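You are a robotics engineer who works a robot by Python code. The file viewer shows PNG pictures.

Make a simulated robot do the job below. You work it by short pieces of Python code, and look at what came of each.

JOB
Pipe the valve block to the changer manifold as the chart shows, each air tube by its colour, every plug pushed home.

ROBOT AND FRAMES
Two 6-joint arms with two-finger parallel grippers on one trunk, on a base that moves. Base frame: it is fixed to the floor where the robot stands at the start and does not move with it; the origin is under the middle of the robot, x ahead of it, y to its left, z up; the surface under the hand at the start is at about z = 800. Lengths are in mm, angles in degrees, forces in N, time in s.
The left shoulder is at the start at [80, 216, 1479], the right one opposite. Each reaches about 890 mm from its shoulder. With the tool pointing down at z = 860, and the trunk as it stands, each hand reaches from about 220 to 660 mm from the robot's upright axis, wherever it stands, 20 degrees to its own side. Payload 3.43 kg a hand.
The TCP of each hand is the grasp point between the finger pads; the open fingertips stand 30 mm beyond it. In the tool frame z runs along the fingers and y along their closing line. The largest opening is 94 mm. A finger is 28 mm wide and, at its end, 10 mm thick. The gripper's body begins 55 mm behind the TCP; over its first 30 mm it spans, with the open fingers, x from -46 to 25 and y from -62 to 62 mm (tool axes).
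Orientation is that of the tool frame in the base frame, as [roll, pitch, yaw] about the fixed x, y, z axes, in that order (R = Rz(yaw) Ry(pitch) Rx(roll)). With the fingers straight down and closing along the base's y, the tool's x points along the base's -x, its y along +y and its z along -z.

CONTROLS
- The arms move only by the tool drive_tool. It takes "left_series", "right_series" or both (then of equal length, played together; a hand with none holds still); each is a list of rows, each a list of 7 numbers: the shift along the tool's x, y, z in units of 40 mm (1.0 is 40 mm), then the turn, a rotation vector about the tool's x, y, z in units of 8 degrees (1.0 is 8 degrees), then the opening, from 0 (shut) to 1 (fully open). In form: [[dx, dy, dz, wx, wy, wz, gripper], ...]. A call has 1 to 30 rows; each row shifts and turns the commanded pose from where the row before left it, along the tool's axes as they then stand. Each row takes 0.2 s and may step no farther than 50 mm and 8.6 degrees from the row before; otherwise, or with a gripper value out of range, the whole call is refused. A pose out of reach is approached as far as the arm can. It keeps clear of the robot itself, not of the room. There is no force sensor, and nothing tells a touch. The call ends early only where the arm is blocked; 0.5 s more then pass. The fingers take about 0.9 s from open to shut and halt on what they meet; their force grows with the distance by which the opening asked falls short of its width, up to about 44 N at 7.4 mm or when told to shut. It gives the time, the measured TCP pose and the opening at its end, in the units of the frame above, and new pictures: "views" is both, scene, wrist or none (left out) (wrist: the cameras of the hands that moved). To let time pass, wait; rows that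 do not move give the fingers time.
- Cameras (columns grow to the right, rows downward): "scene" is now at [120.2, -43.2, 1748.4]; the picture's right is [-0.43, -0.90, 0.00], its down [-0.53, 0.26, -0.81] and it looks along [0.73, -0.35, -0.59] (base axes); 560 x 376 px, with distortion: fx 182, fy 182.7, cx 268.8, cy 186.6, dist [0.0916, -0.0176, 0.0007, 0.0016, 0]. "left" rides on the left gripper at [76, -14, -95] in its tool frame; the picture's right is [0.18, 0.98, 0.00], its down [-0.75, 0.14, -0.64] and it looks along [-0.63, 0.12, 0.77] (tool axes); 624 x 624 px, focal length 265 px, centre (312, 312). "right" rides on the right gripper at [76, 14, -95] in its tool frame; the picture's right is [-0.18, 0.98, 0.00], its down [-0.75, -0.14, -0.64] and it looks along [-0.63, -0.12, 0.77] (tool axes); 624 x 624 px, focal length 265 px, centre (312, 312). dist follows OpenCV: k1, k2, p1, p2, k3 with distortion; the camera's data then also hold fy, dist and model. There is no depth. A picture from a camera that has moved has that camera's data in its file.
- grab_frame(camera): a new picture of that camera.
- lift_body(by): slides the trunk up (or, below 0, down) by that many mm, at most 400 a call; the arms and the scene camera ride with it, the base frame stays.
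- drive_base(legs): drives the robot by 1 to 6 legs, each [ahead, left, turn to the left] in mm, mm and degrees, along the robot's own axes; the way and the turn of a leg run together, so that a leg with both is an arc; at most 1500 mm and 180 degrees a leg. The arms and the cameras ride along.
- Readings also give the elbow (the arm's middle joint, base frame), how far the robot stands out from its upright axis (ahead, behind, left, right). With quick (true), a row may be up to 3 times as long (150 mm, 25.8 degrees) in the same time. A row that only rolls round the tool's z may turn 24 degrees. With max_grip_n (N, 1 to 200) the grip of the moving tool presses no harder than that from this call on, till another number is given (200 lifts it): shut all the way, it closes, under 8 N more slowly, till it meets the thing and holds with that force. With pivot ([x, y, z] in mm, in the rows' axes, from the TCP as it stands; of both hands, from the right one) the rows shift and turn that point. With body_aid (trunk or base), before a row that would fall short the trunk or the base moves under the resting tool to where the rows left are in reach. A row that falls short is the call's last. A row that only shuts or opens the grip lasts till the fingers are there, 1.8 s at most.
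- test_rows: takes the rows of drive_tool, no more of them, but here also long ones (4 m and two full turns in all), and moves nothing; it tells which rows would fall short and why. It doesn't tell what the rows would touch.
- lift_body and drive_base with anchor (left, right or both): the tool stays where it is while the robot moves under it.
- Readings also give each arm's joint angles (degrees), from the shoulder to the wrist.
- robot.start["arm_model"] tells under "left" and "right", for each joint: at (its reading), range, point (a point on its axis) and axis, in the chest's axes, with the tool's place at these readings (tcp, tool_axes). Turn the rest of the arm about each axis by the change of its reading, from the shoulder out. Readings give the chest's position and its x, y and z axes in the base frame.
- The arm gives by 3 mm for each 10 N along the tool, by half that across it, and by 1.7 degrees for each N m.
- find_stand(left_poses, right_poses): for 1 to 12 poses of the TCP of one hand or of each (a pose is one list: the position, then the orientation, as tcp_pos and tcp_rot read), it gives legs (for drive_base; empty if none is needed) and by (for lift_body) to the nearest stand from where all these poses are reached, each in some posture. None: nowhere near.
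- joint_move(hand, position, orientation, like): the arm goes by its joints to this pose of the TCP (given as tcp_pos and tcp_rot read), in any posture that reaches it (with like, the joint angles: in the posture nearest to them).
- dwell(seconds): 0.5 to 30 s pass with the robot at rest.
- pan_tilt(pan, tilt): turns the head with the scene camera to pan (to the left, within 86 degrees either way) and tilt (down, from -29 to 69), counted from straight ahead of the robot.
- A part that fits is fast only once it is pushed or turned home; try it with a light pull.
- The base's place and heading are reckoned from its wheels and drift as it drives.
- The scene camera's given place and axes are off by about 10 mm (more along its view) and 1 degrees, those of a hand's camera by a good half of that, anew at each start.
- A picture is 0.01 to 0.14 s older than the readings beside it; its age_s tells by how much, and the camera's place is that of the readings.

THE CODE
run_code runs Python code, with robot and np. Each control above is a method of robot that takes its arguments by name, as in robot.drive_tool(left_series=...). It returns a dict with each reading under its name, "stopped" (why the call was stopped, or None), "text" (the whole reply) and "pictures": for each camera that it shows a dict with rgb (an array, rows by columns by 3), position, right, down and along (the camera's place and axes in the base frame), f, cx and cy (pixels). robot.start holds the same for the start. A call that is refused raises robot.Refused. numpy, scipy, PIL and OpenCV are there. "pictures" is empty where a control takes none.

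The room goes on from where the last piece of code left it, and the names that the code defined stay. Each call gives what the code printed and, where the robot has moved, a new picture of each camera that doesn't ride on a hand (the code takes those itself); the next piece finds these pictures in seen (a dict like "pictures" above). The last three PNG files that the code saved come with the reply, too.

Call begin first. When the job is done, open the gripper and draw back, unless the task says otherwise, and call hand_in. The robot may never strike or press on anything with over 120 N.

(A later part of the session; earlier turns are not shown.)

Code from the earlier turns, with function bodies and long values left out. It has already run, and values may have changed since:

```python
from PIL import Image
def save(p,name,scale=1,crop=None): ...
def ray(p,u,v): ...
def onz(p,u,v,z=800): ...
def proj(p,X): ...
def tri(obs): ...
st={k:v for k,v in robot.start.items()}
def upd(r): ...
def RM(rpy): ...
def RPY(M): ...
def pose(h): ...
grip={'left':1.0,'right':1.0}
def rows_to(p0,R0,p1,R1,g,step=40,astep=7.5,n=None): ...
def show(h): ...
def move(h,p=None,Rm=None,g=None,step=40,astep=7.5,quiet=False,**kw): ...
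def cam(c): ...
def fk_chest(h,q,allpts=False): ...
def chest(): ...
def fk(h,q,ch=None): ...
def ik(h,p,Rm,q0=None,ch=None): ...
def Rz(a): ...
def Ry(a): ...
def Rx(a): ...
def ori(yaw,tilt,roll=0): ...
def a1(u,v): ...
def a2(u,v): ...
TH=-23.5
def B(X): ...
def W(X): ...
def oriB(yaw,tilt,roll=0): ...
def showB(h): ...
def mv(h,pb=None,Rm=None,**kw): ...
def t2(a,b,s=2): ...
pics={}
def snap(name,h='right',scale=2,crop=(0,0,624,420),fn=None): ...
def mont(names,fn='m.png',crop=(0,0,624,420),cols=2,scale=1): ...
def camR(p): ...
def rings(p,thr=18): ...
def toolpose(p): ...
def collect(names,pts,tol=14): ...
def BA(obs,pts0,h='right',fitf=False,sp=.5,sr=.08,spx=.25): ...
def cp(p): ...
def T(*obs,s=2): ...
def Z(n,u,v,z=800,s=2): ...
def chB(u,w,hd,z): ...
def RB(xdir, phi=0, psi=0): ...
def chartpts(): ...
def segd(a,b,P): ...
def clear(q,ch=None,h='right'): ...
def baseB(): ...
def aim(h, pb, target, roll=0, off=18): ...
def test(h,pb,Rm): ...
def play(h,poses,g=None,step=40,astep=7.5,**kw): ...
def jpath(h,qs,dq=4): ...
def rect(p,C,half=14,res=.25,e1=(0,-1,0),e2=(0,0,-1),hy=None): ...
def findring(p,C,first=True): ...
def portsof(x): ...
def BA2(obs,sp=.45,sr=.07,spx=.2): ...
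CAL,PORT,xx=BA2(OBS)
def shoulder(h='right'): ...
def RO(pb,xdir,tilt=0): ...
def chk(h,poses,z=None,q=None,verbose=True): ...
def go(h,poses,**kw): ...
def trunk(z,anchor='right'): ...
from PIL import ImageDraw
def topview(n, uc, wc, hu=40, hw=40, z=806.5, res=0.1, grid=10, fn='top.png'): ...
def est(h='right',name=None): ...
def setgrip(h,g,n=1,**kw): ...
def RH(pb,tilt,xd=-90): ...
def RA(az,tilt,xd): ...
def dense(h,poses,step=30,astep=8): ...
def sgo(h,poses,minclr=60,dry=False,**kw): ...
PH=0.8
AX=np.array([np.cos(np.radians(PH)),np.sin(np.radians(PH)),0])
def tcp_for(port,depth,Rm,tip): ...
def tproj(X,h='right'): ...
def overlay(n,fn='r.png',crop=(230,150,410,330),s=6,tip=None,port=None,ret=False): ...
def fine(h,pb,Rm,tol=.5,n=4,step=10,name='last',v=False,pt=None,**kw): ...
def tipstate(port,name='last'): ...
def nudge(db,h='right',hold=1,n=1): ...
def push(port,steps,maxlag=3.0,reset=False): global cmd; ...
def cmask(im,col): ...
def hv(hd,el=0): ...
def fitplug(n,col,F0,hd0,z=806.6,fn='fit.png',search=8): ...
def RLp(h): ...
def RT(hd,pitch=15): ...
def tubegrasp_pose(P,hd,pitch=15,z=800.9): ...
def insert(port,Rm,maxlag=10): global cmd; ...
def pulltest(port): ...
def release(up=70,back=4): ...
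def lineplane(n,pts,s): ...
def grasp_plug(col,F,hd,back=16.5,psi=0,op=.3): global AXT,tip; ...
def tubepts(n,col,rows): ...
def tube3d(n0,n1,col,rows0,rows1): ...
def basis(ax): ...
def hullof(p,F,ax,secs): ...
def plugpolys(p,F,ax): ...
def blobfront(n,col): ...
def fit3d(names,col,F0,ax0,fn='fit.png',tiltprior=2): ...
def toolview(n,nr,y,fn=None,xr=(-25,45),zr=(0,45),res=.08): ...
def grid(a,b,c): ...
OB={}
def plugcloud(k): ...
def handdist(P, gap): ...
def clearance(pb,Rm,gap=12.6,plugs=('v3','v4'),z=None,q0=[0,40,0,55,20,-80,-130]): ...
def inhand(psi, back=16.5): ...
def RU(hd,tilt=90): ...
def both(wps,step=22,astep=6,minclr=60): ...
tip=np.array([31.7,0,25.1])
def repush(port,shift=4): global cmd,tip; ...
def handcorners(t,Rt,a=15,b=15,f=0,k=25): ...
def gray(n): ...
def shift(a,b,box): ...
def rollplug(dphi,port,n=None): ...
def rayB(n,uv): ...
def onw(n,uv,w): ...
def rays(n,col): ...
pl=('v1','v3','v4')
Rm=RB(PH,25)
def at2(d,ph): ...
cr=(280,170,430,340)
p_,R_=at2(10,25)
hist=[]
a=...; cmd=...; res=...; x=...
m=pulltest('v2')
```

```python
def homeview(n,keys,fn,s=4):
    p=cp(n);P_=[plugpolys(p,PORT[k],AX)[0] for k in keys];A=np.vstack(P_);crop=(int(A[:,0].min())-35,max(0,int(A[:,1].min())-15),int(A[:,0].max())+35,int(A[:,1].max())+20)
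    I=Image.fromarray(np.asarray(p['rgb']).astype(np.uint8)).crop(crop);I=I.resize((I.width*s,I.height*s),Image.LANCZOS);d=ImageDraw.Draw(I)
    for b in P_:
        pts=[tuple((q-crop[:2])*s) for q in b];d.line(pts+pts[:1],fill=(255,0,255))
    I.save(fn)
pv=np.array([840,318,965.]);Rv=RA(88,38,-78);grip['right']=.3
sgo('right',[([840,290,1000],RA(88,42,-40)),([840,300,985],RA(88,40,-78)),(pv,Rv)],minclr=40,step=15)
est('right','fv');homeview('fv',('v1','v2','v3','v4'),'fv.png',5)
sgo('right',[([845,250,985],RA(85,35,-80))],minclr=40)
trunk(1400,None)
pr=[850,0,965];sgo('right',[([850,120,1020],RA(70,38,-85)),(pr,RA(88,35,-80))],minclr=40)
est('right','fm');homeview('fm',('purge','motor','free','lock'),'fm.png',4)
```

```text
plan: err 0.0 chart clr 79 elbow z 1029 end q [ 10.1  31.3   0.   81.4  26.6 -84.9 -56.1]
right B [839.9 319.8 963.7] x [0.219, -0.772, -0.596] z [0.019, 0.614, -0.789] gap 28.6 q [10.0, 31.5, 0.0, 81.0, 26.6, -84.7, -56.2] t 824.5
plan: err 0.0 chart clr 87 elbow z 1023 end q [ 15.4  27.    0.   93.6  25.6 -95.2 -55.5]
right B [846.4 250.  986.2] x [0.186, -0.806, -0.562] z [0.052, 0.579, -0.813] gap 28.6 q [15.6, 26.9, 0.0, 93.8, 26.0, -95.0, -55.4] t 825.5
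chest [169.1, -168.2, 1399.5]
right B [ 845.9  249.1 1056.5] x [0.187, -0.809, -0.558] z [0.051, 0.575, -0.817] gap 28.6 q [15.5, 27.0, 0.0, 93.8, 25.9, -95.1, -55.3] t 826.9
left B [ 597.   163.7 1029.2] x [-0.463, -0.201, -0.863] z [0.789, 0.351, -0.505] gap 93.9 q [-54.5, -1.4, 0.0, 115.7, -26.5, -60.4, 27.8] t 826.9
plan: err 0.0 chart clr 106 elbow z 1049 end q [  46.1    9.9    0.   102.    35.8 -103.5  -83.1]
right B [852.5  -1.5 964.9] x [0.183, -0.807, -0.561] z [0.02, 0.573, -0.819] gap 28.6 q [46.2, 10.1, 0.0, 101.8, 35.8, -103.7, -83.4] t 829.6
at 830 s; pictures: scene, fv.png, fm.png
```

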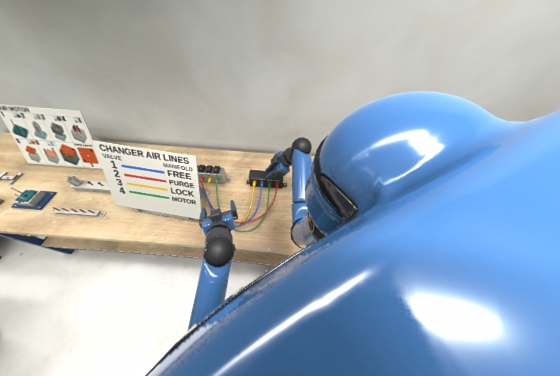

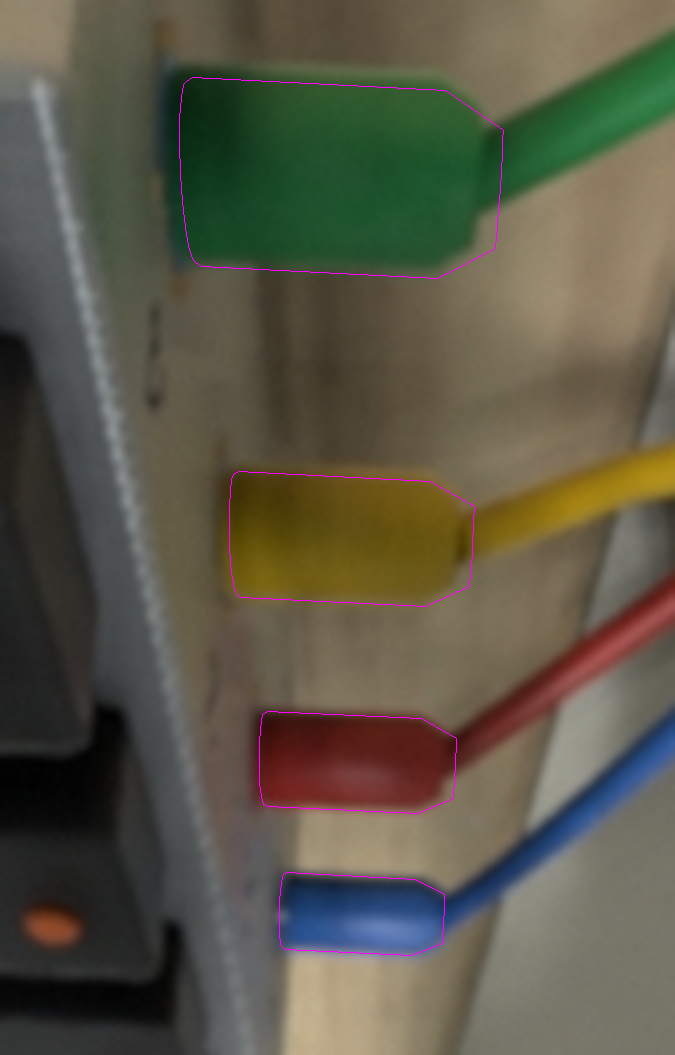

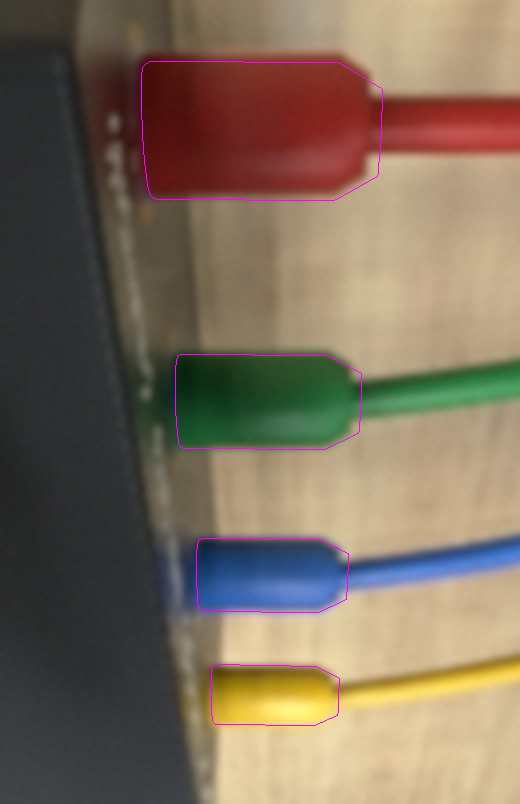

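```python
pl=('v1','v2','v3','v4');print(CAL['right'][0])
for tilt in (25,35,45):
  for cz in (955,975):
    Rv=RA(90,tilt,-180);camt=np.array([859,385,cz]);pv=camt-B(Rv@CAL['right'][0])
    d=np.array([862.7,409.3,850])-camt;dt=Rv.T@W(d);al=np.array([-.63,-.12,.77]);px=312+265*(dt@[-.18,.98,0])/(dt@al);py=312+265*(dt@[-.75,-.14,-.64])/(dt@al)
    print(tilt,cz,pv,round(px),round(py),clearance(pv,Rv,10,plugs=pl,z=1340,q0=[10,40,0,60,20,-80,45]))
```

```text
[  84.4   16.8 -103. ]
25 955 [943.4 413.3 854.5] 247 123 {'cheek': 'cam 47.4', 'board': 'cam 105.0', 'block': 'rail 8.1', 'sol': 'blue 6.9', 'plugs': 'rail 64.6', 'forearm': 35, 'ik': 61.2, 'j': [12.0, -46.0, 36.0]}
25 975 [943.4 413.3 874.5] 235 123 {'cheek': 'cam 50.8', 'board': 'cam 95.1', 'block': 'fing 15.6', 'sol': 'rail 9.9', 'plugs': 'tip 66.8', 'forearm': 30, 'ik': 54.4, 'j': [12.0, -48.0, 36.0]}
35 955 [943.4 430.3 861. ] 190 137 {'cheek': 'cam 46.9', 'board': 'cam 105.4', 'block': 'rail 8.2', 'sol': 'blue 6.9', 'plugs': 'rail 62.4', 'forearm': 42, 'ik': 59.6, 'j': [12.0, -41.0, 28.0]}
35 975 [943.4 430.3 881. ] 177 138 {'cheek': 'cam 50.3', 'board': 'cam 95.5', 'block': 'rail 14.5', 'sol': 'rail 10.4', 'plugs': 'fing 66.8', 'forearm': 37, 'ik': 52.3, 'j': [12.0, -43.0, 29.0]}
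45 955 [943.4 446.  870.3] 128 153 {'cheek': 'cam 46.4', 'board': 'cam 105.9', 'block': 'blue 6.2', 'sol': 'blue 6.9', 'plugs': 'rail 60.5', 'forearm': 48, 'ik': 59.5, 'j': [12.0, -37.0, 19.0]}
45 975 [943.4 446.  890.3] 113 154 {'cheek': 'cam 49.8', 'board': 'cam 96.0', 'block': 'rail 11.9', 'sol': 'blue 8.5', 'plugs': 'rail 68.6', 'forearm': 44, 'ik': 51.9, 'j': [12.0, -39.0, 20.0]}
at 830 s; pictures: none, as the robot has not moved
```

```python
OBs={k:X[::3] for k,X in OB.items()};OBs['plugs']=np.vstack([plugcloud(k) for k in pl])
c,C=chest();ch=(np.array([c[0],c[1],1280.]),C);rng=np.random.default_rng(0);res=[]
al=np.array([-.63,-.12,.77]);rr_=np.array([-.18,.98,0]);dd_=np.array([-.75,-.14,-.64])
def pix(Rv,camt,X): dt=Rv.T@W(X-camt);return 312+265*np.array([dt@rr_,dt@dd_])/(dt@al),dt@al
import time;t0=time.time()
for it in range(6000):
    az=rng.uniform(20,110);tilt=rng.uniform(15,75);xd=rng.uniform(-180,-20);camt=np.array([rng.uniform(856,862),rng.uniform(290,400),rng.uniform(925,990)])
    Rv=RA(az,tilt,xd);X0=PORT['v1'];uv,dep=pix(Rv,camt,X0)
    if dep<20 or not(40<uv[0]<584 and 40<uv[1]<300) or (uv[1]>235 and 250<uv[0]<370): continue
    mag=np.linalg.norm(pix(Rv,camt,X0-AX)[0]-uv)
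    if mag<1.9: continue
    pv=camt-B(Rv@CAL['right'][0]);Rb=Rz(-TH)@Rv
    cl=min(min(handdist((X-pv)@Rb,10).values()) for X in OBs.values())
    if cl<14 or (pv+30*B(Rv[:,2]))[2]<900: continue
    q,e=ik('right',W(pv),Rv,[10,40,0,60,20,-80,-xd-135],ch)
    if e>.5 or q[3]<28: continue
    pts=np.array([B(x) for x in fk('right',q,ch)[2]]);fa=segd(pts[4],pts[5],OB['board'])-42
    if fa<25: continue
    res.append((round(mag,2),round(az),round(tilt),round(xd),np.round(pv).tolist(),np.round(camt).tolist(),np.round(uv).tolist(),round(cl),round(fa),np.round(q).tolist()))
    if time.time()-t0>40: break
for r in sorted(res,reverse=True)[:10]: print(r)
p=cp('fv');print('mag before',np.linalg.norm(proj(p,W(PORT['v1']))-proj(p,W(PORT['v1']-AX))))
```

```text
(np.float64(3.34), 84, 58, -180, [952.0, 397.0, 918.0], [858.0, 323.0, 979.0], [160.0, 94.0], 19, 112, [14.0, 53.0, 0.0, 32.0, 52.0, -51.0, 16.0])
(np.float64(3.3), 61, 41, -122, [942.0, 401.0, 941.0], [860.0, 297.0, 964.0], [436.0, 51.0], 27, 27, [6.0, 50.0, 0.0, 50.0, 12.0, -61.0, -14.0])
(np.float64(3.19), 90, 57, -152, [940.0, 410.0, 948.0], [858.0, 310.0, 983.0], [178.0, 51.0], 31, 96, [13.0, 56.0, 0.0, 33.0, 51.0, -57.0, -6.0])
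(np.float64(3.13), 70, 41, -133, [944.0, 392.0, 923.0], [857.0, 294.0, 954.0], [398.0, 71.0], 20, 55, [9.0, 51.0, 0.0, 46.0, 20.0, -61.0, -9.0])
(np.float64(3.09), 85, 46, -116, [915.0, 438.0, 932.0], [859.0, 318.0, 952.0], [311.0, 56.0], 18, 38, [7.0, 58.0, 0.0, 30.0, 34.0, -56.0, -31.0])
(np.float64(2.95), 72, 37, -142, [951.0, 377.0, 932.0], [859.0, 290.0, 978.0], [382.0, 56.0], 29, 62, [10.0, 52.0, 0.0, 45.0, 20.0, -66.0, 0.0])
(np.float64(2.88), 100, 64, -128, [909.0, 424.0, 975.0], [856.0, 301.0, 981.0], [127.0, 43.0], 45, 91, [13.0, 58.0, 0.0, 29.0, 63.0, -63.0, -32.0])
(np.float64(2.83), 94, 51, -96, [881.0, 448.0, 943.0], [859.0, 316.0, 946.0], [268.0, 52.0], 24, 37, [7.0, 55.0, 0.0, 37.0, 42.0, -61.0, -50.0])
(np.float64(2.81), 104, 52, -82, [851.0, 447.0, 946.0], [859.0, 313.0, 943.0], [227.0, 57.0], 20, 37, [7.0, 54.0, 0.0, 38.0, 47.0, -67.0, -63.0])
(np.float64(2.8), 97, 52, -94, [876.0, 447.0, 942.0], [860.0, 314.0, 942.0], [259.0, 61.0], 19, 43, [8.0, 55.0, 0.0, 35.0, 46.0, -62.0, -54.0])
mag before 1.089544005006826
at 830 s; pictures: none, as the robot has not moved
```

```python
sgo('left',[([540,200,1090],oriB(15,60))],minclr=50)
grip['right']=.1
sgo('right',[([880,60,1040],RA(70,42,-90)),([910,200,1080],RA(85,52,-120))],minclr=50)
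trunk(1285,None)
Rv=RA(90,57,-152);pv=np.array([941,410,948.])
for f in np.linspace(0,1,6):
    a_=B(pose('right')[0])*(1-f)+np.array([935,330,975])*f;print(clearance(a_,RA(85+5*f,52+5*f,-120-32*f),10,plugs=pl,q0=[20,40,0,60,40,-70,-20]))
sgo('right',[([935,330,975],Rv),(pv,Rv)],minclr=50,step=12,dry=True)
```

```text
plan: err 0.0 chart clr 231 elbow z 1035 end q [-42.1  -7.2   0.  133.2  -5.1 -66.2   4.8]
left B [ 538.   198.  1089.4] x [-0.484, -0.132, -0.865] z [0.835, 0.225, -0.502] gap 93.9 q [-42.6, -7.5, 0.0, 133.5, -5.7, -66.2, 5.4] t 830.7
plan: err 0.0 chart clr 168 elbow z 1050 end q [ 28.4  26.9   0.   90.5  44.  -87.2 -26.5]
right B [ 907.4  200.5 1079.9] x [-0.472, -0.522, -0.711] z [0.062, 0.785, -0.617] gap 8.8 q [28.2, 26.6, 0.0, 91.0, 44.0, -87.5, -26.0] t 832.9
chest [169.8, -168.6, 1285.4]
right B [908.1 200.2 966.4] x [-0.468, -0.52, -0.714] z [0.066, 0.786, -0.615] gap 8.8 q [28.2, 26.6, 0.0, 91.0, 43.9, -87.3, -26.1] t 834.8
left B [538.9 199.2 976.5] x [-0.478, -0.132, -0.869] z [0.838, 0.229, -0.495] gap 93.9 q [-42.6, -7.4, 0.0, 133.4, -5.9, -66.1, 5.5] t 834.8
{'cheek': 'tip 169.9', 'board': 'rail 146.9', 'block': 'tip 69.0', 'sol': 'tip 67.7', 'plugs': 'tip 111.6', 'forearm': 222, 'ik': 0.0, 'j': [91.0, -87.0, -26.0]}
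{'cheek': 'tip 152.8', 'board': 'rail 138.0', 'block': 'tip 55.1', 'sol': 'tip 49.5', 'plugs': 'tip 103.3', 'forearm': 204, 'ik': 0.0, 'j': [87.0, -85.0, -19.0]}
{'cheek': 'tip 138.8', 'board': 'rail 131.5', 'block': 'tip 52.3', 'sol': 'tip 36.3', 'plugs': 'tip 100.5', 'forearm': 188, 'ik': 0.0, 'j': [82.0, -82.0, -13.0]}
{'cheek': 'tip 129.8', 'board': 'blue 124.0', 'block': 'tip 54.6', 'sol': 'tip 36.8', 'plugs': 'tip 101.2', 'forearm': 173, 'ik': 0.0, 'j': [76.0, -79.0, -7.0]}
{'cheek': 'tip 126.8', 'board': 'cam 115.3', 'block': 'tip 57.3', 'sol': 'tip 39.8', 'plugs': 'tip 105.4', 'forearm': 158, 'ik': 0.0, 'j': [70.0, -76.0, -1.0]}
{'cheek': 'tip 130.2', 'board': 'cam 95.9', 'block': 'tip 60.3', 'sol': 'tip 43.1', 'plugs': 'tip 109.2', 'forearm': 145, 'ik': 0.0, 'j': [63.0, -73.0, 4.0]}
plan: err 0.0 chart clr 137 elbow z 988 end q [ 13.3  56.6   0.   29.7  52.2 -56.3  -8.1]
at 835 s; pictures: scene
```

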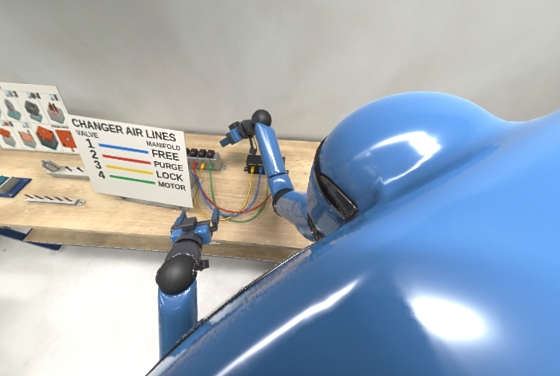

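```python
sgo('right',[([935,330,980],Rv),(pv+[0,0,3],Rv)],minclr=50,step=12)
est('right','cv');ims=[np.asarray(pics['cv']['rgb']).astype(float)]+[np.asarray(cam('right')['rgb']).astype(float) for _ in range(4)]
pics['cv']['rgb']=np.mean(ims,0);print(B(cp('cv')['position']))
I=Image.fromarray(np.clip(255*(np.mean(ims,0)/255)**.75,0,255).astype(np.uint8));I.crop((0,0,624,420)).resize((1248,840),Image.LANCZOS).save('full.png')
homeview('cv',('v1',),'cv.png',6)
```

```text
plan: err 0.0 chart clr 137 elbow z 988 end q [ 13.3  56.3   0.   30.8  51.8 -56.8  -7.3]
right B [941.3 410.6 950. ] x [-0.886, -0.249, -0.392] z [0.006, 0.838, -0.546] gap 8.8 q [13.2, 56.2, 0.0, 31.0, 51.5, -56.5, -6.8] t 839.6
[857.9 310.9 985.7]
at 840 s; pictures: scene, full.png, cv.png
```

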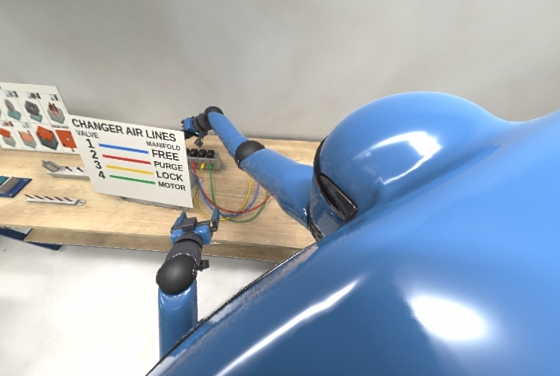

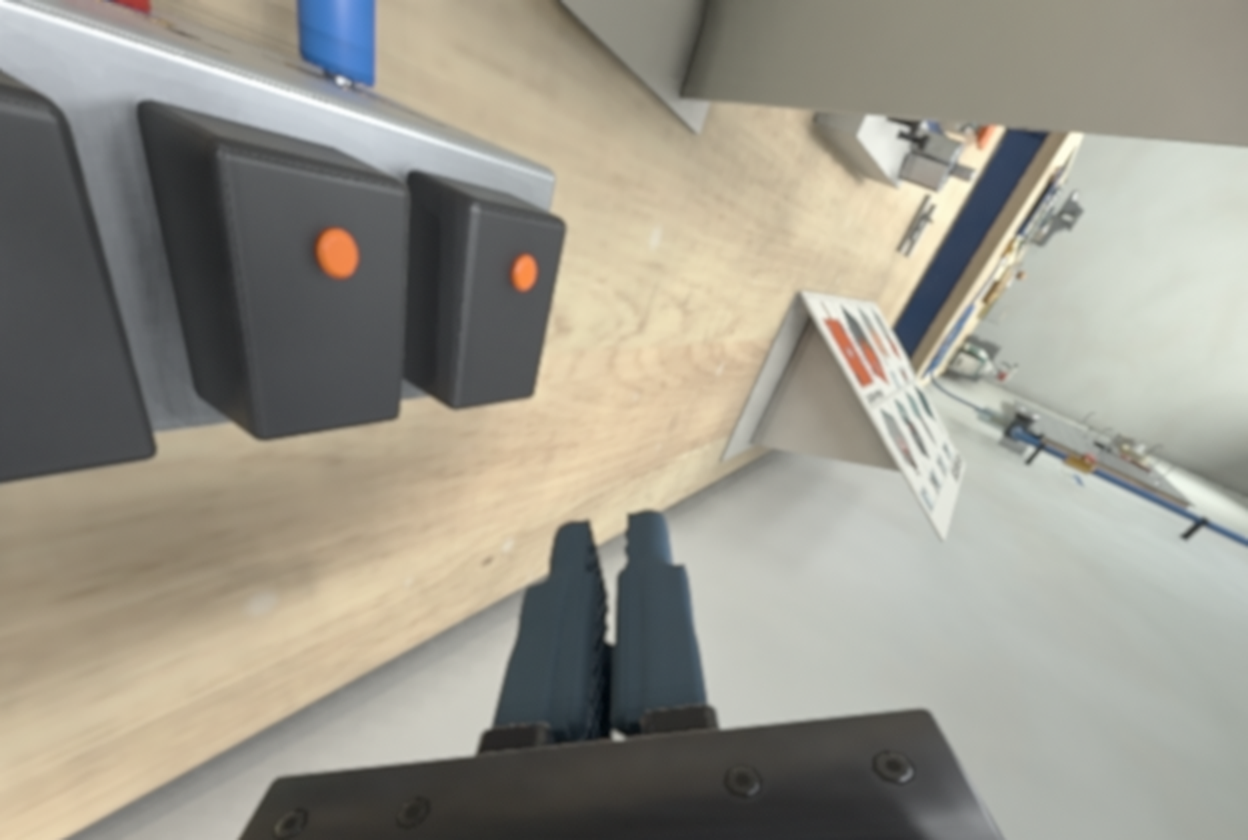

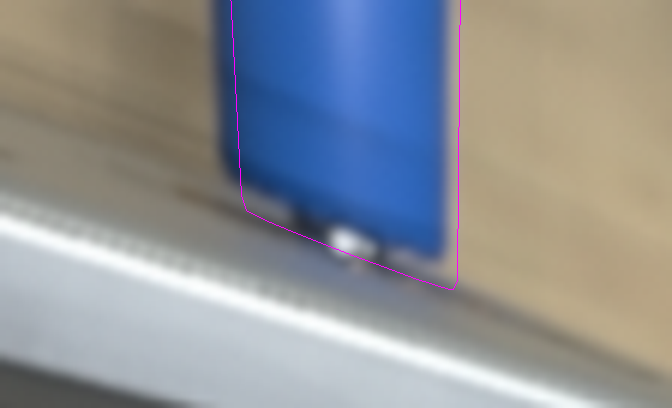

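```python
def closeview(k,name):
    est('right',name);ims=[np.asarray(pics[name]['rgb']).astype(float)]+[np.asarray(cam('right')['rgb']).astype(float) for _ in range(2)]
    m=np.mean(ims,0);uv=proj(cp(name),W(PORT[k]));x0,y0=int(uv[0])-45,max(0,int(uv[1])-38)
    return Image.fromarray(np.clip(255*(m/255)**.75,0,255).astype(np.uint8)).crop((x0,y0,x0+90,y0+65)).resize((630,455),Image.LANCZOS)
tiles=[closeview('v1','c1')]
for k in('v2','v3','v4'):
    sgo('right',[(pv+[0,0,3]+PORT[k]-PORT['v1'],Rv)],minclr=50,step=12);tiles.append(closeview(k,'c'+k));print(B(cp('c'+k)['position'])-PORT[k])
M=Image.new('RGB',(1260,910))
for i,t_ in enumerate(tiles): M.paste(t_,(630*(i%2),455*(i//2)))
M.save('cmp.png')
```

```text
plan: err 0.0 chart clr 152 elbow z 1070 end q [ 16.3  47.9   0.   47.4  49.3 -64.3  -2.2]
right B [941.7 370.1 950.5] x [-0.883, -0.256, -0.394] z [0.001, 0.837, -0.547] gap 8.8 q [16.3, 48.2, 0.0, 46.9, 49.3, -64.3, -2.3] t 841.0
[ -4.1 -99.3 135.9]
plan: err 0.0 chart clr 166 elbow z 1044 end q [ 19.5  42.6   0.   57.5  49.1 -69.8  -0.6]
right B [940.6 330.1 950.3] x [-0.883, -0.255, -0.394] z [-0.002, 0.841, -0.54] gap 8.8 q [19.6, 42.5, 0.0, 57.4, 49.5, -69.6, -0.8] t 842.2
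[  -5.5 -100.   135.2]
plan: err 0.0 chart clr 182 elbow z 1025 end q [ 22.9  38.5   0.   65.   49.7 -74.5  -0.1]
right B [943.1 289.8 951.6] x [-0.883, -0.257, -0.392] z [-0.001, 0.838, -0.546] gap 8.8 q [22.9, 38.9, 0.0, 64.6, 49.5, -74.6, 0.0] t 843.4
[ -3.3 -98.8 137.5]
at 843 s; pictures: scene, cmp.png
```

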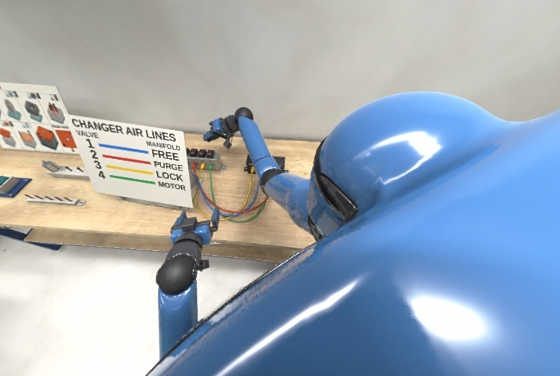

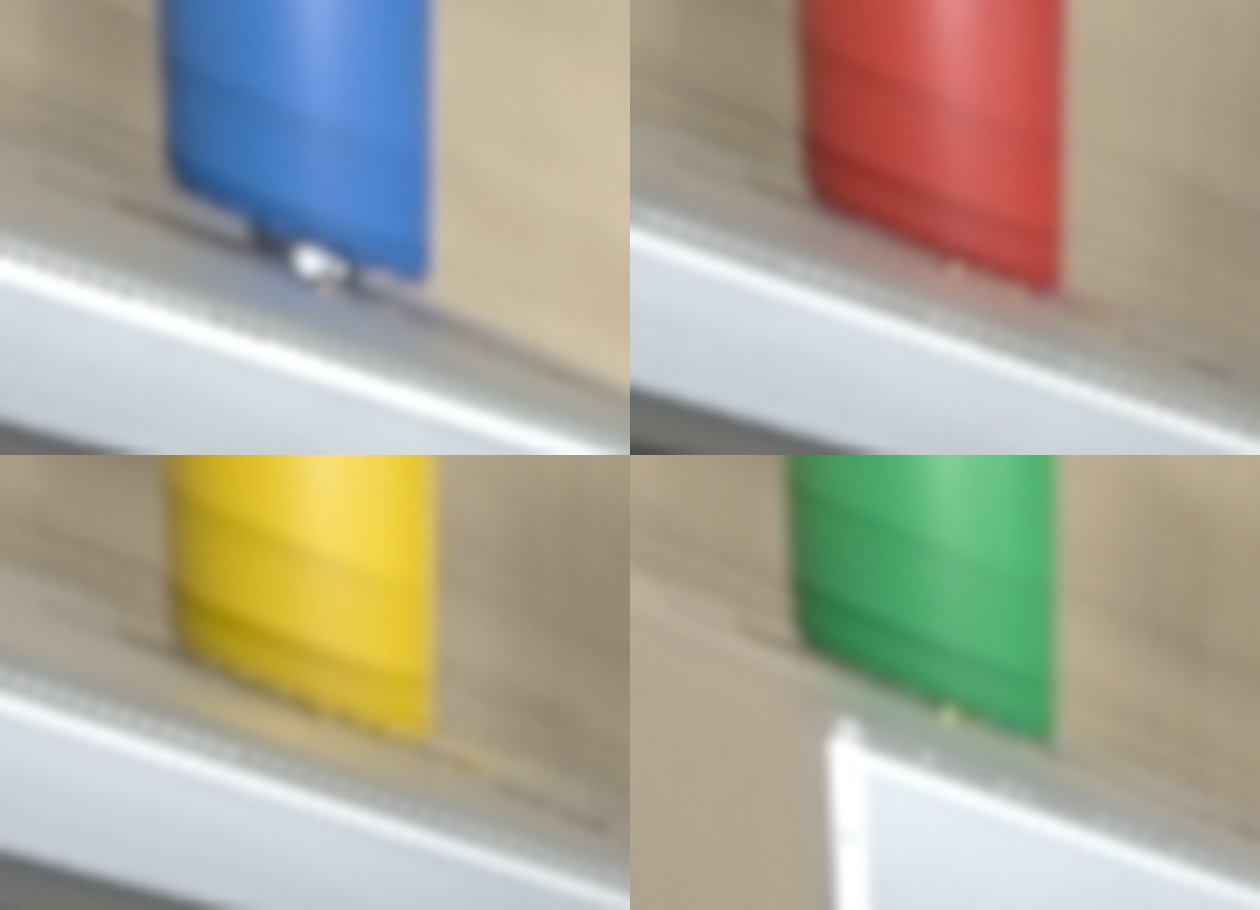

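```python
tipb=np.array([36.5,0,25.]);pn=('v2','v3','v4')
def at1(d,ph,dep=14.5,z0=None):
    R_=RB(PH,ph);z0=B(RB(PH,28)[:,2]);return (PORT['v1']+dep*AX-d*z0-B(R_@tipb),R_)
for d,ph in ((130,45),(100,43),(70,39),(50,35),(30,31),(15,29),(0,28),(0,27),(0,30)): print(d,ph,at1(d,ph)[0],clearance(*at1(d,ph),19,plugs=pn,z=1320))
print('home',clearance(*at1(0,28,16.2),12.4,plugs=pn,z=1320))
# chart shift from the last right view: cheek's rear edge and plate
p=cp('fv');I=Image.fromarray(np.asarray(p['rgb']).astype(np.uint8)).crop((0,0,624,420)).resize((1248,840),Image.LANCZOS);d=ImageDraw.Draw(I)
d.line([tuple(proj(p,W([812-.18*(z-805),359,z]))*2) for z in(805,960)],fill=(255,0,255));I.save('r.png')
```

```text
130 45 [841.7 330.3 982.3] {'cheek': 'tip 43.4', 'board': 'back 33.4', 'block': 'tip 64.0', 'sol': 'tip 47.0', 'plugs': 'tip 91.2', 'forearm': 68, 'ik': 0.0, 'j': [82.0, -83.0, -135.0]}
100 43 [841.5 345.  956.4] {'cheek': 'tip 36.5', 'board': 'cyl 41.1', 'block': 'tip 38.5', 'sol': 'tip 24.5', 'plugs': 'tip 67.0', 'forearm': 51, 'ik': 0.0, 'j': [76.0, -79.0, -136.0]}
70 39 [841.3 360.4 931.1] {'cheek': 'tip 31.0', 'board': 'ball 34.9', 'block': 'tip 15.1', 'sol': 'tip 15.7', 'plugs': 'tip 39.4', 'forearm': 36, 'ik': 0.0, 'j': [68.0, -77.0, -136.0]}
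50 35 [841.1 371.2 914.5] {'cheek': 'back 21.2', 'board': 'ball 26.9', 'block': 'tip 9.8', 'sol': 'fing 14.7', 'plugs': 'tip 22.5', 'forearm': 26, 'ik': 0.0, 'j': [62.0, -76.0, -136.0]}
30 31 [841.  382.1 897.8] {'cheek': 'back 12.4', 'board': 'ball 26.3', 'block': 'fing 8.8', 'sol': 'fing 14.7', 'plugs': 'tip 10.1', 'forearm': 16, 'ik': 0.0, 'j': [54.0, -74.0, -136.0]}
15 29 [840.9 389.9 885. ] {'cheek': 'back 9.3', 'board': 'ball 30.2', 'block': 'fing 8.8', 'sol': 'rail 8.9', 'plugs': 'tip 8.9', 'forearm': 11, 'ik': 0.0, 'j': [47.0, -71.0, -136.0]}
0 28 [840.8 397.3 871.9] {'cheek': 'back 6.3', 'board': 'ball 35.2', 'block': 'fing 8.8', 'sol': 'rail 7.7', 'plugs': 'fing 3.9', 'forearm': 7, 'ik': 0.0, 'j': [39.0, -67.0, -136.0]}
0 27 [840.8 397.7 872.1] {'cheek': 'back 6.3', 'board': 'ball 34.2', 'block': 'fing 8.8', 'sol': 'rail 7.8', 'plugs': 'fing 4.4', 'forearm': 4, 'ik': 0.0, 'j': [38.0, -67.0, -136.0]}
0 30 [840.8 396.5 871.5] {'cheek': 'back 6.3', 'board': 'ball 37.6', 'block': 'fing 8.8', 'sol': 'rail 7.7', 'plugs': 'fing 2.8', 'forearm': 13, 'ik': 0.0, 'j': [42.0, -66.0, -137.0]}
home {'cheek': 'back 7.9', 'board': 'ball 36.7', 'block': 'fing 7.1', 'sol': 'rail 6.0', 'plugs': 'fing 7.0', 'forearm': 8, 'ik': 0.0, 'j': [39.0, -67.0, -137.0]}
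at 843 s; pictures: r.png
```

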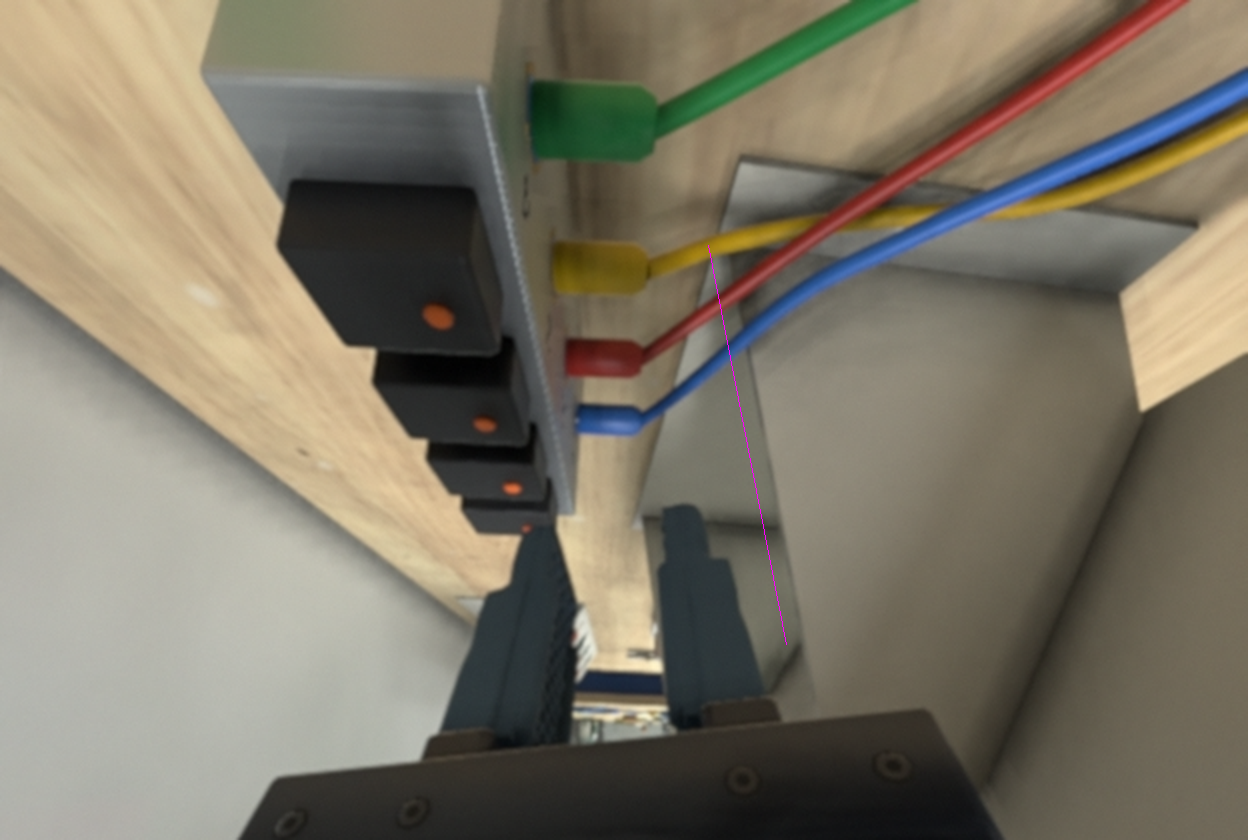

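```python
for d,ph in ((30,31),(0,28)): print(clearance(*at1(d,ph),19,plugs=pn))
grip['right']=.2
sgo('right',[([905,235,995],RA(85,48,-90)),([855,275,1000],RA(88,46,-30)),at1(130,45),at1(100,43),at1(70,39),at1(50,35)],minclr=25,step=14)
pL=[597,165,960];sgo('left',[(pL,oriB(22,60))],minclr=50)
tip=tipb.copy();AXT=np.array([1.,0,0])
snap('l0','left',6,cr)
p_,R_=at1(28,31);fine('right',p_,R_,n=2,tol=.8,step=6,pt=tip)
snap('l1','left',6,cr);overlay('last',tip=tip,port='v1',s=3,crop=(130,80,480,360))
```

```text
{'cheek': 'back 12.4', 'board': 'ball 26.3', 'block': 'fing 8.8', 'sol': 'fing 14.7', 'plugs': 'tip 10.1', 'forearm': 18, 'ik': 0.0, 'j': [59.0, -79.0, -133.0]}
{'cheek': 'back 6.3', 'board': 'ball 35.2', 'block': 'fing 8.8', 'sol': 'rail 7.7', 'plugs': 'fing 3.9', 'forearm': 11, 'ik': 0.0, 'j': [48.0, -74.0, -134.0]}
plan: err 0.0 chart clr 58 elbow z 992 end q [   6.    39.6    0.    66.5   24.3  -80.7 -133.6]
right B [841.5 370.8 914.8] x [1.0, 0.019, 0.0] z [-0.011, 0.578, -0.816] gap 18.7 q [6.2, 39.5, 0.0, 66.6, 24.8, -80.6, -134.1] t 849.7
plan: err 0.0 chart clr 192 elbow z 921 end q [-53.7   0.7   0.  121.7 -22.6 -66.4  21.9]
left B [594.6 164.5 961.3] x [-0.463, -0.184, -0.867] z [0.805, 0.321, -0.498] gap 93.9 q [-53.4, 0.6, 0.0, 122.0, -22.0, -66.3, 21.3] t 850.6
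fine [840.6 381.8 894.5] err [0.4 1.2 1.5] 0.2 gap 18.7
at 853 s; pictures: scene, l0.png, l1.png, r.png
```

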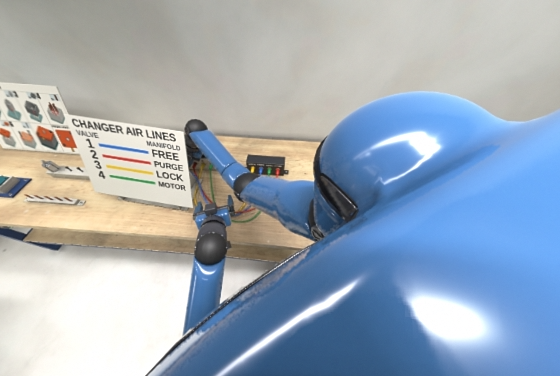

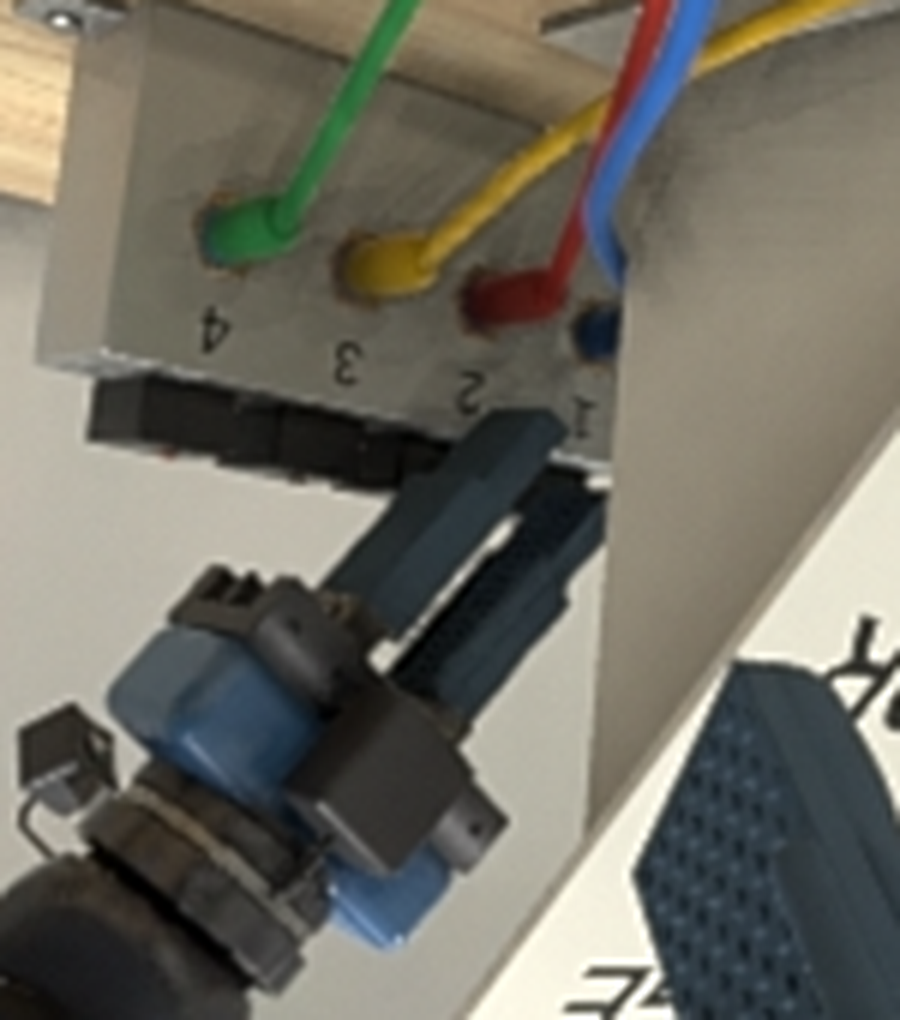

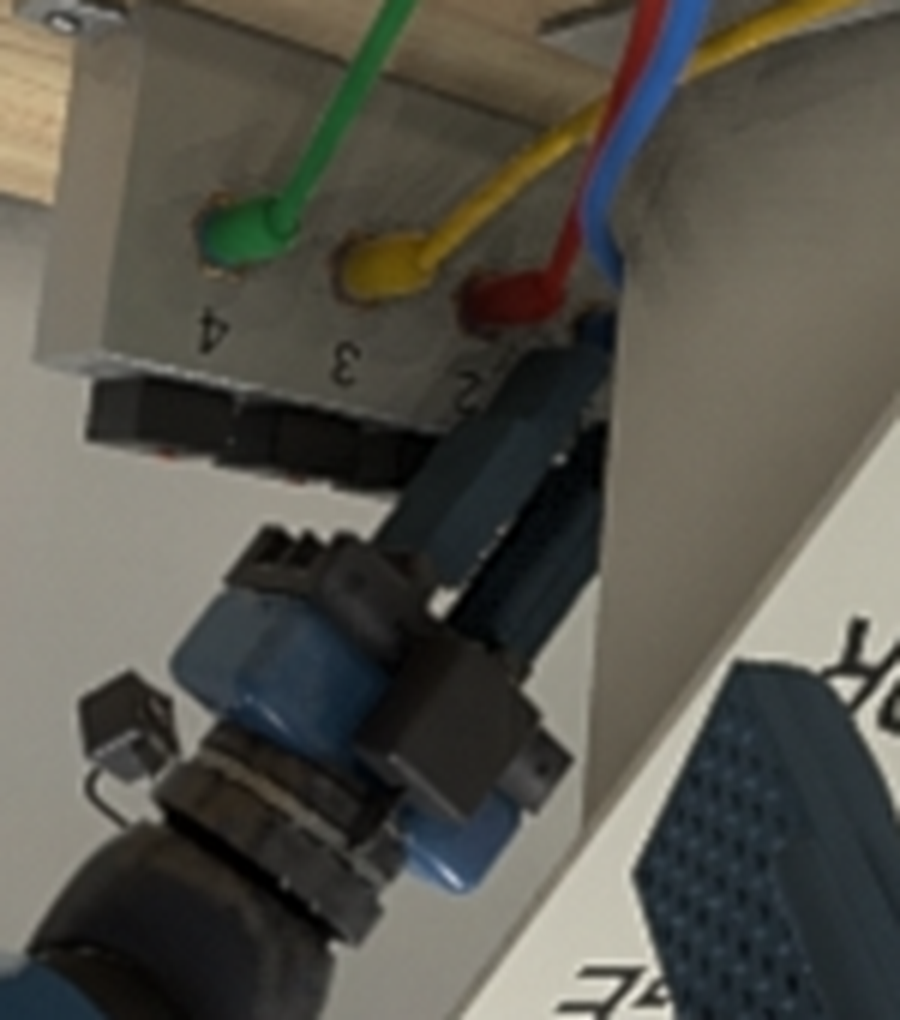

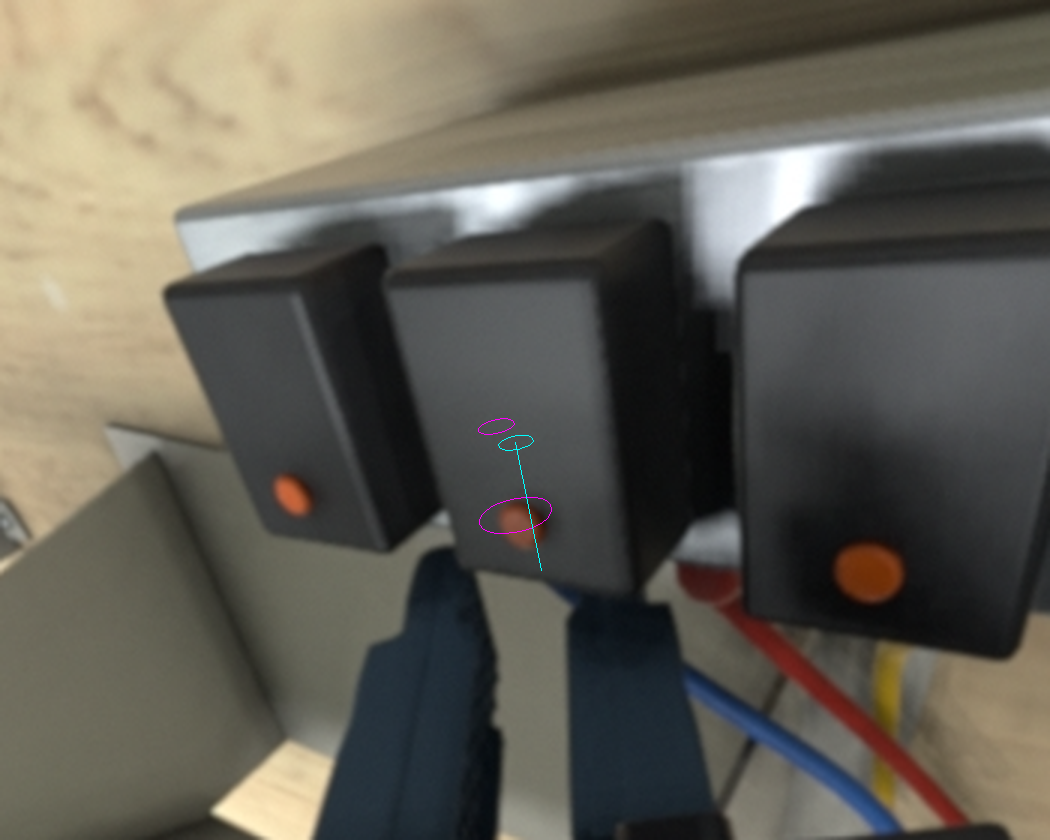

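```python
p_,R_=at1(15,29);fine('right',p_,R_,n=3,tol=.7,step=5,pt=tip)
p_,Rm=at1(0,28);fine('right',p_,Rm,n=3,tol=.6,step=4,pt=tip);print(tipstate('v1'))
snap('l2','left',6,cr)
setgrip('right',0,2,max_grip_n=200);upd(robot.dwell(seconds=.5));print(st['right_finger_gap'],tipstate('v1'))
snap('l3','left',6,cr)
```

```text
fine [840.3 389.5 884.8] err [0.5 0.3 0.1] 0.12 gap 18.7
fine [840.9 396.8 871.6] err [-0.2  0.5  0.2] 0.47 gap 18.7
(array([14.7, -0.5, -0.2]), array([-0.3,  0. ]))
gap 12.4
12.4 (array([14.1,  0.5,  1. ]), array([-0.2,  0. ]))
at 859 s; pictures: scene, l2.png, l3.png
```

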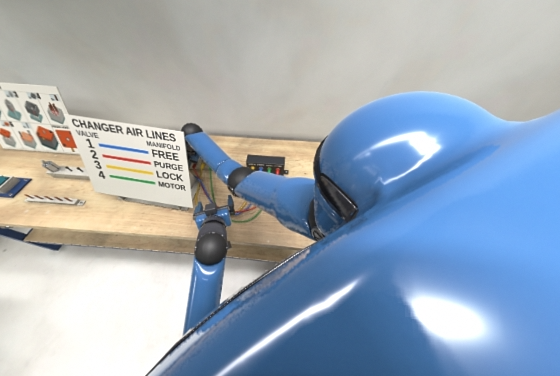

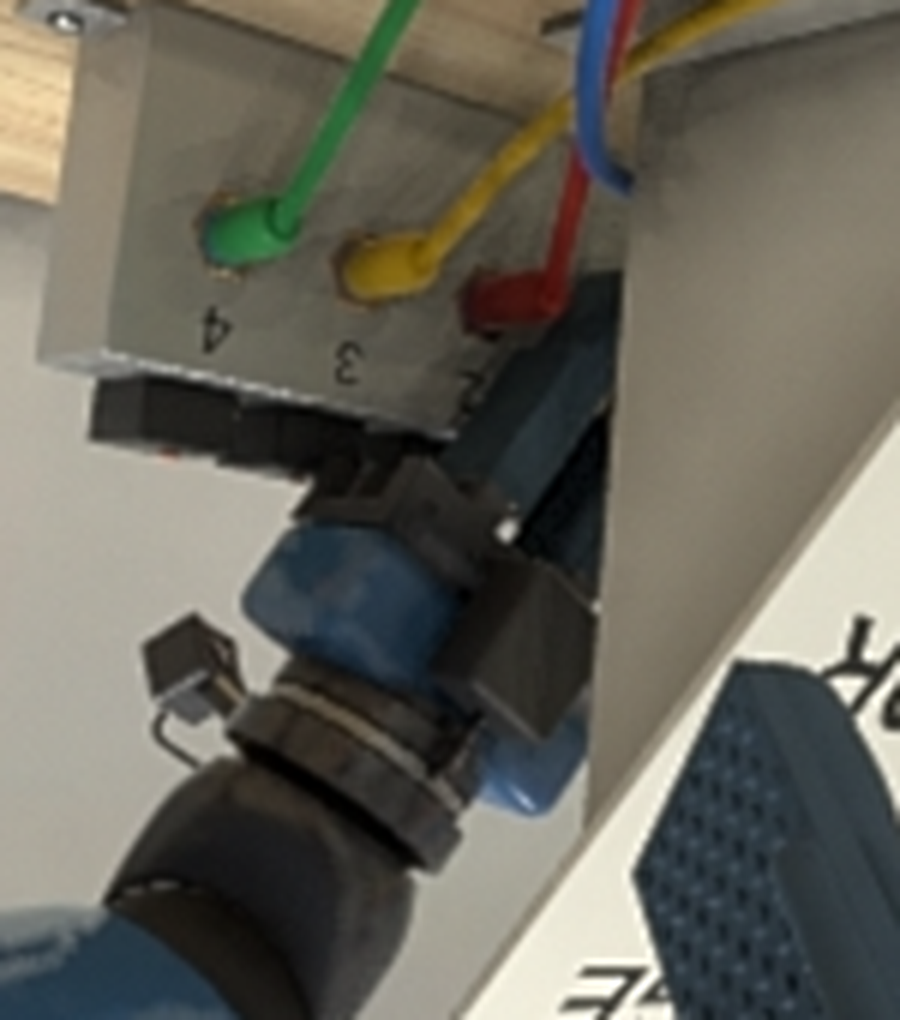

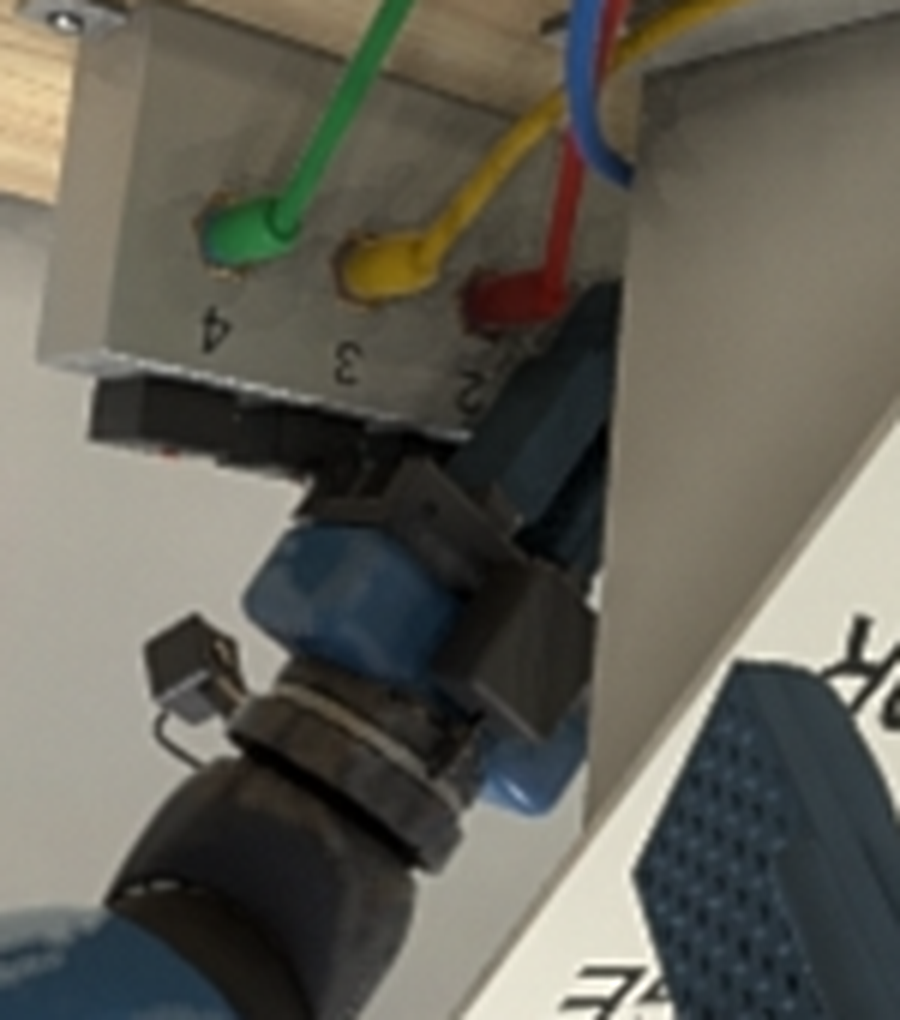

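```python
cmd=14.4
push('v1',[2,2,2,1.5,1.5,1.5,1],maxlag=9.3)
t,Rt=toolpose(pics['last']);print(clearance(B(t),Rt,12.4,plugs=pn))
snap('l3','left',6,cr)
```

```text
cmd 16.4 tip [14.4  0.4  0.9] ang [-0.1 -0.1] lag 2.0 gap 12.4
cmd 18.4 tip [14.6  0.9  0.8] ang [-0.  -0.2] lag 3.8 gap 12.4
cmd 20.4 tip [14.   1.2  1.2] ang [ 0.1 -0.5] lag 6.4 gap 12.4
cmd 21.9 tip [15.9  0.1  1.1] ang [ 0.2 -0.6] lag 6.0 gap 12.4
cmd 23.4 tip [15.3  0.6  1.5] ang [ 0.3 -0.7] lag 8.1 gap 12.4
cmd 24.9 tip [15.4  0.3  1.2] ang [ 0.4 -0.8] lag 9.5 gap 12.4
{'cheek': 'back 9.2', 'board': 'ball 38.7', 'block': 'fing 7.1', 'sol': 'rail 5.5', 'plugs': 'fing 8.2', 'forearm': 13, 'ik': 0.0, 'j': [44.0, -73.0, -135.0]}
at 862 s; pictures: scene, l3.png
```

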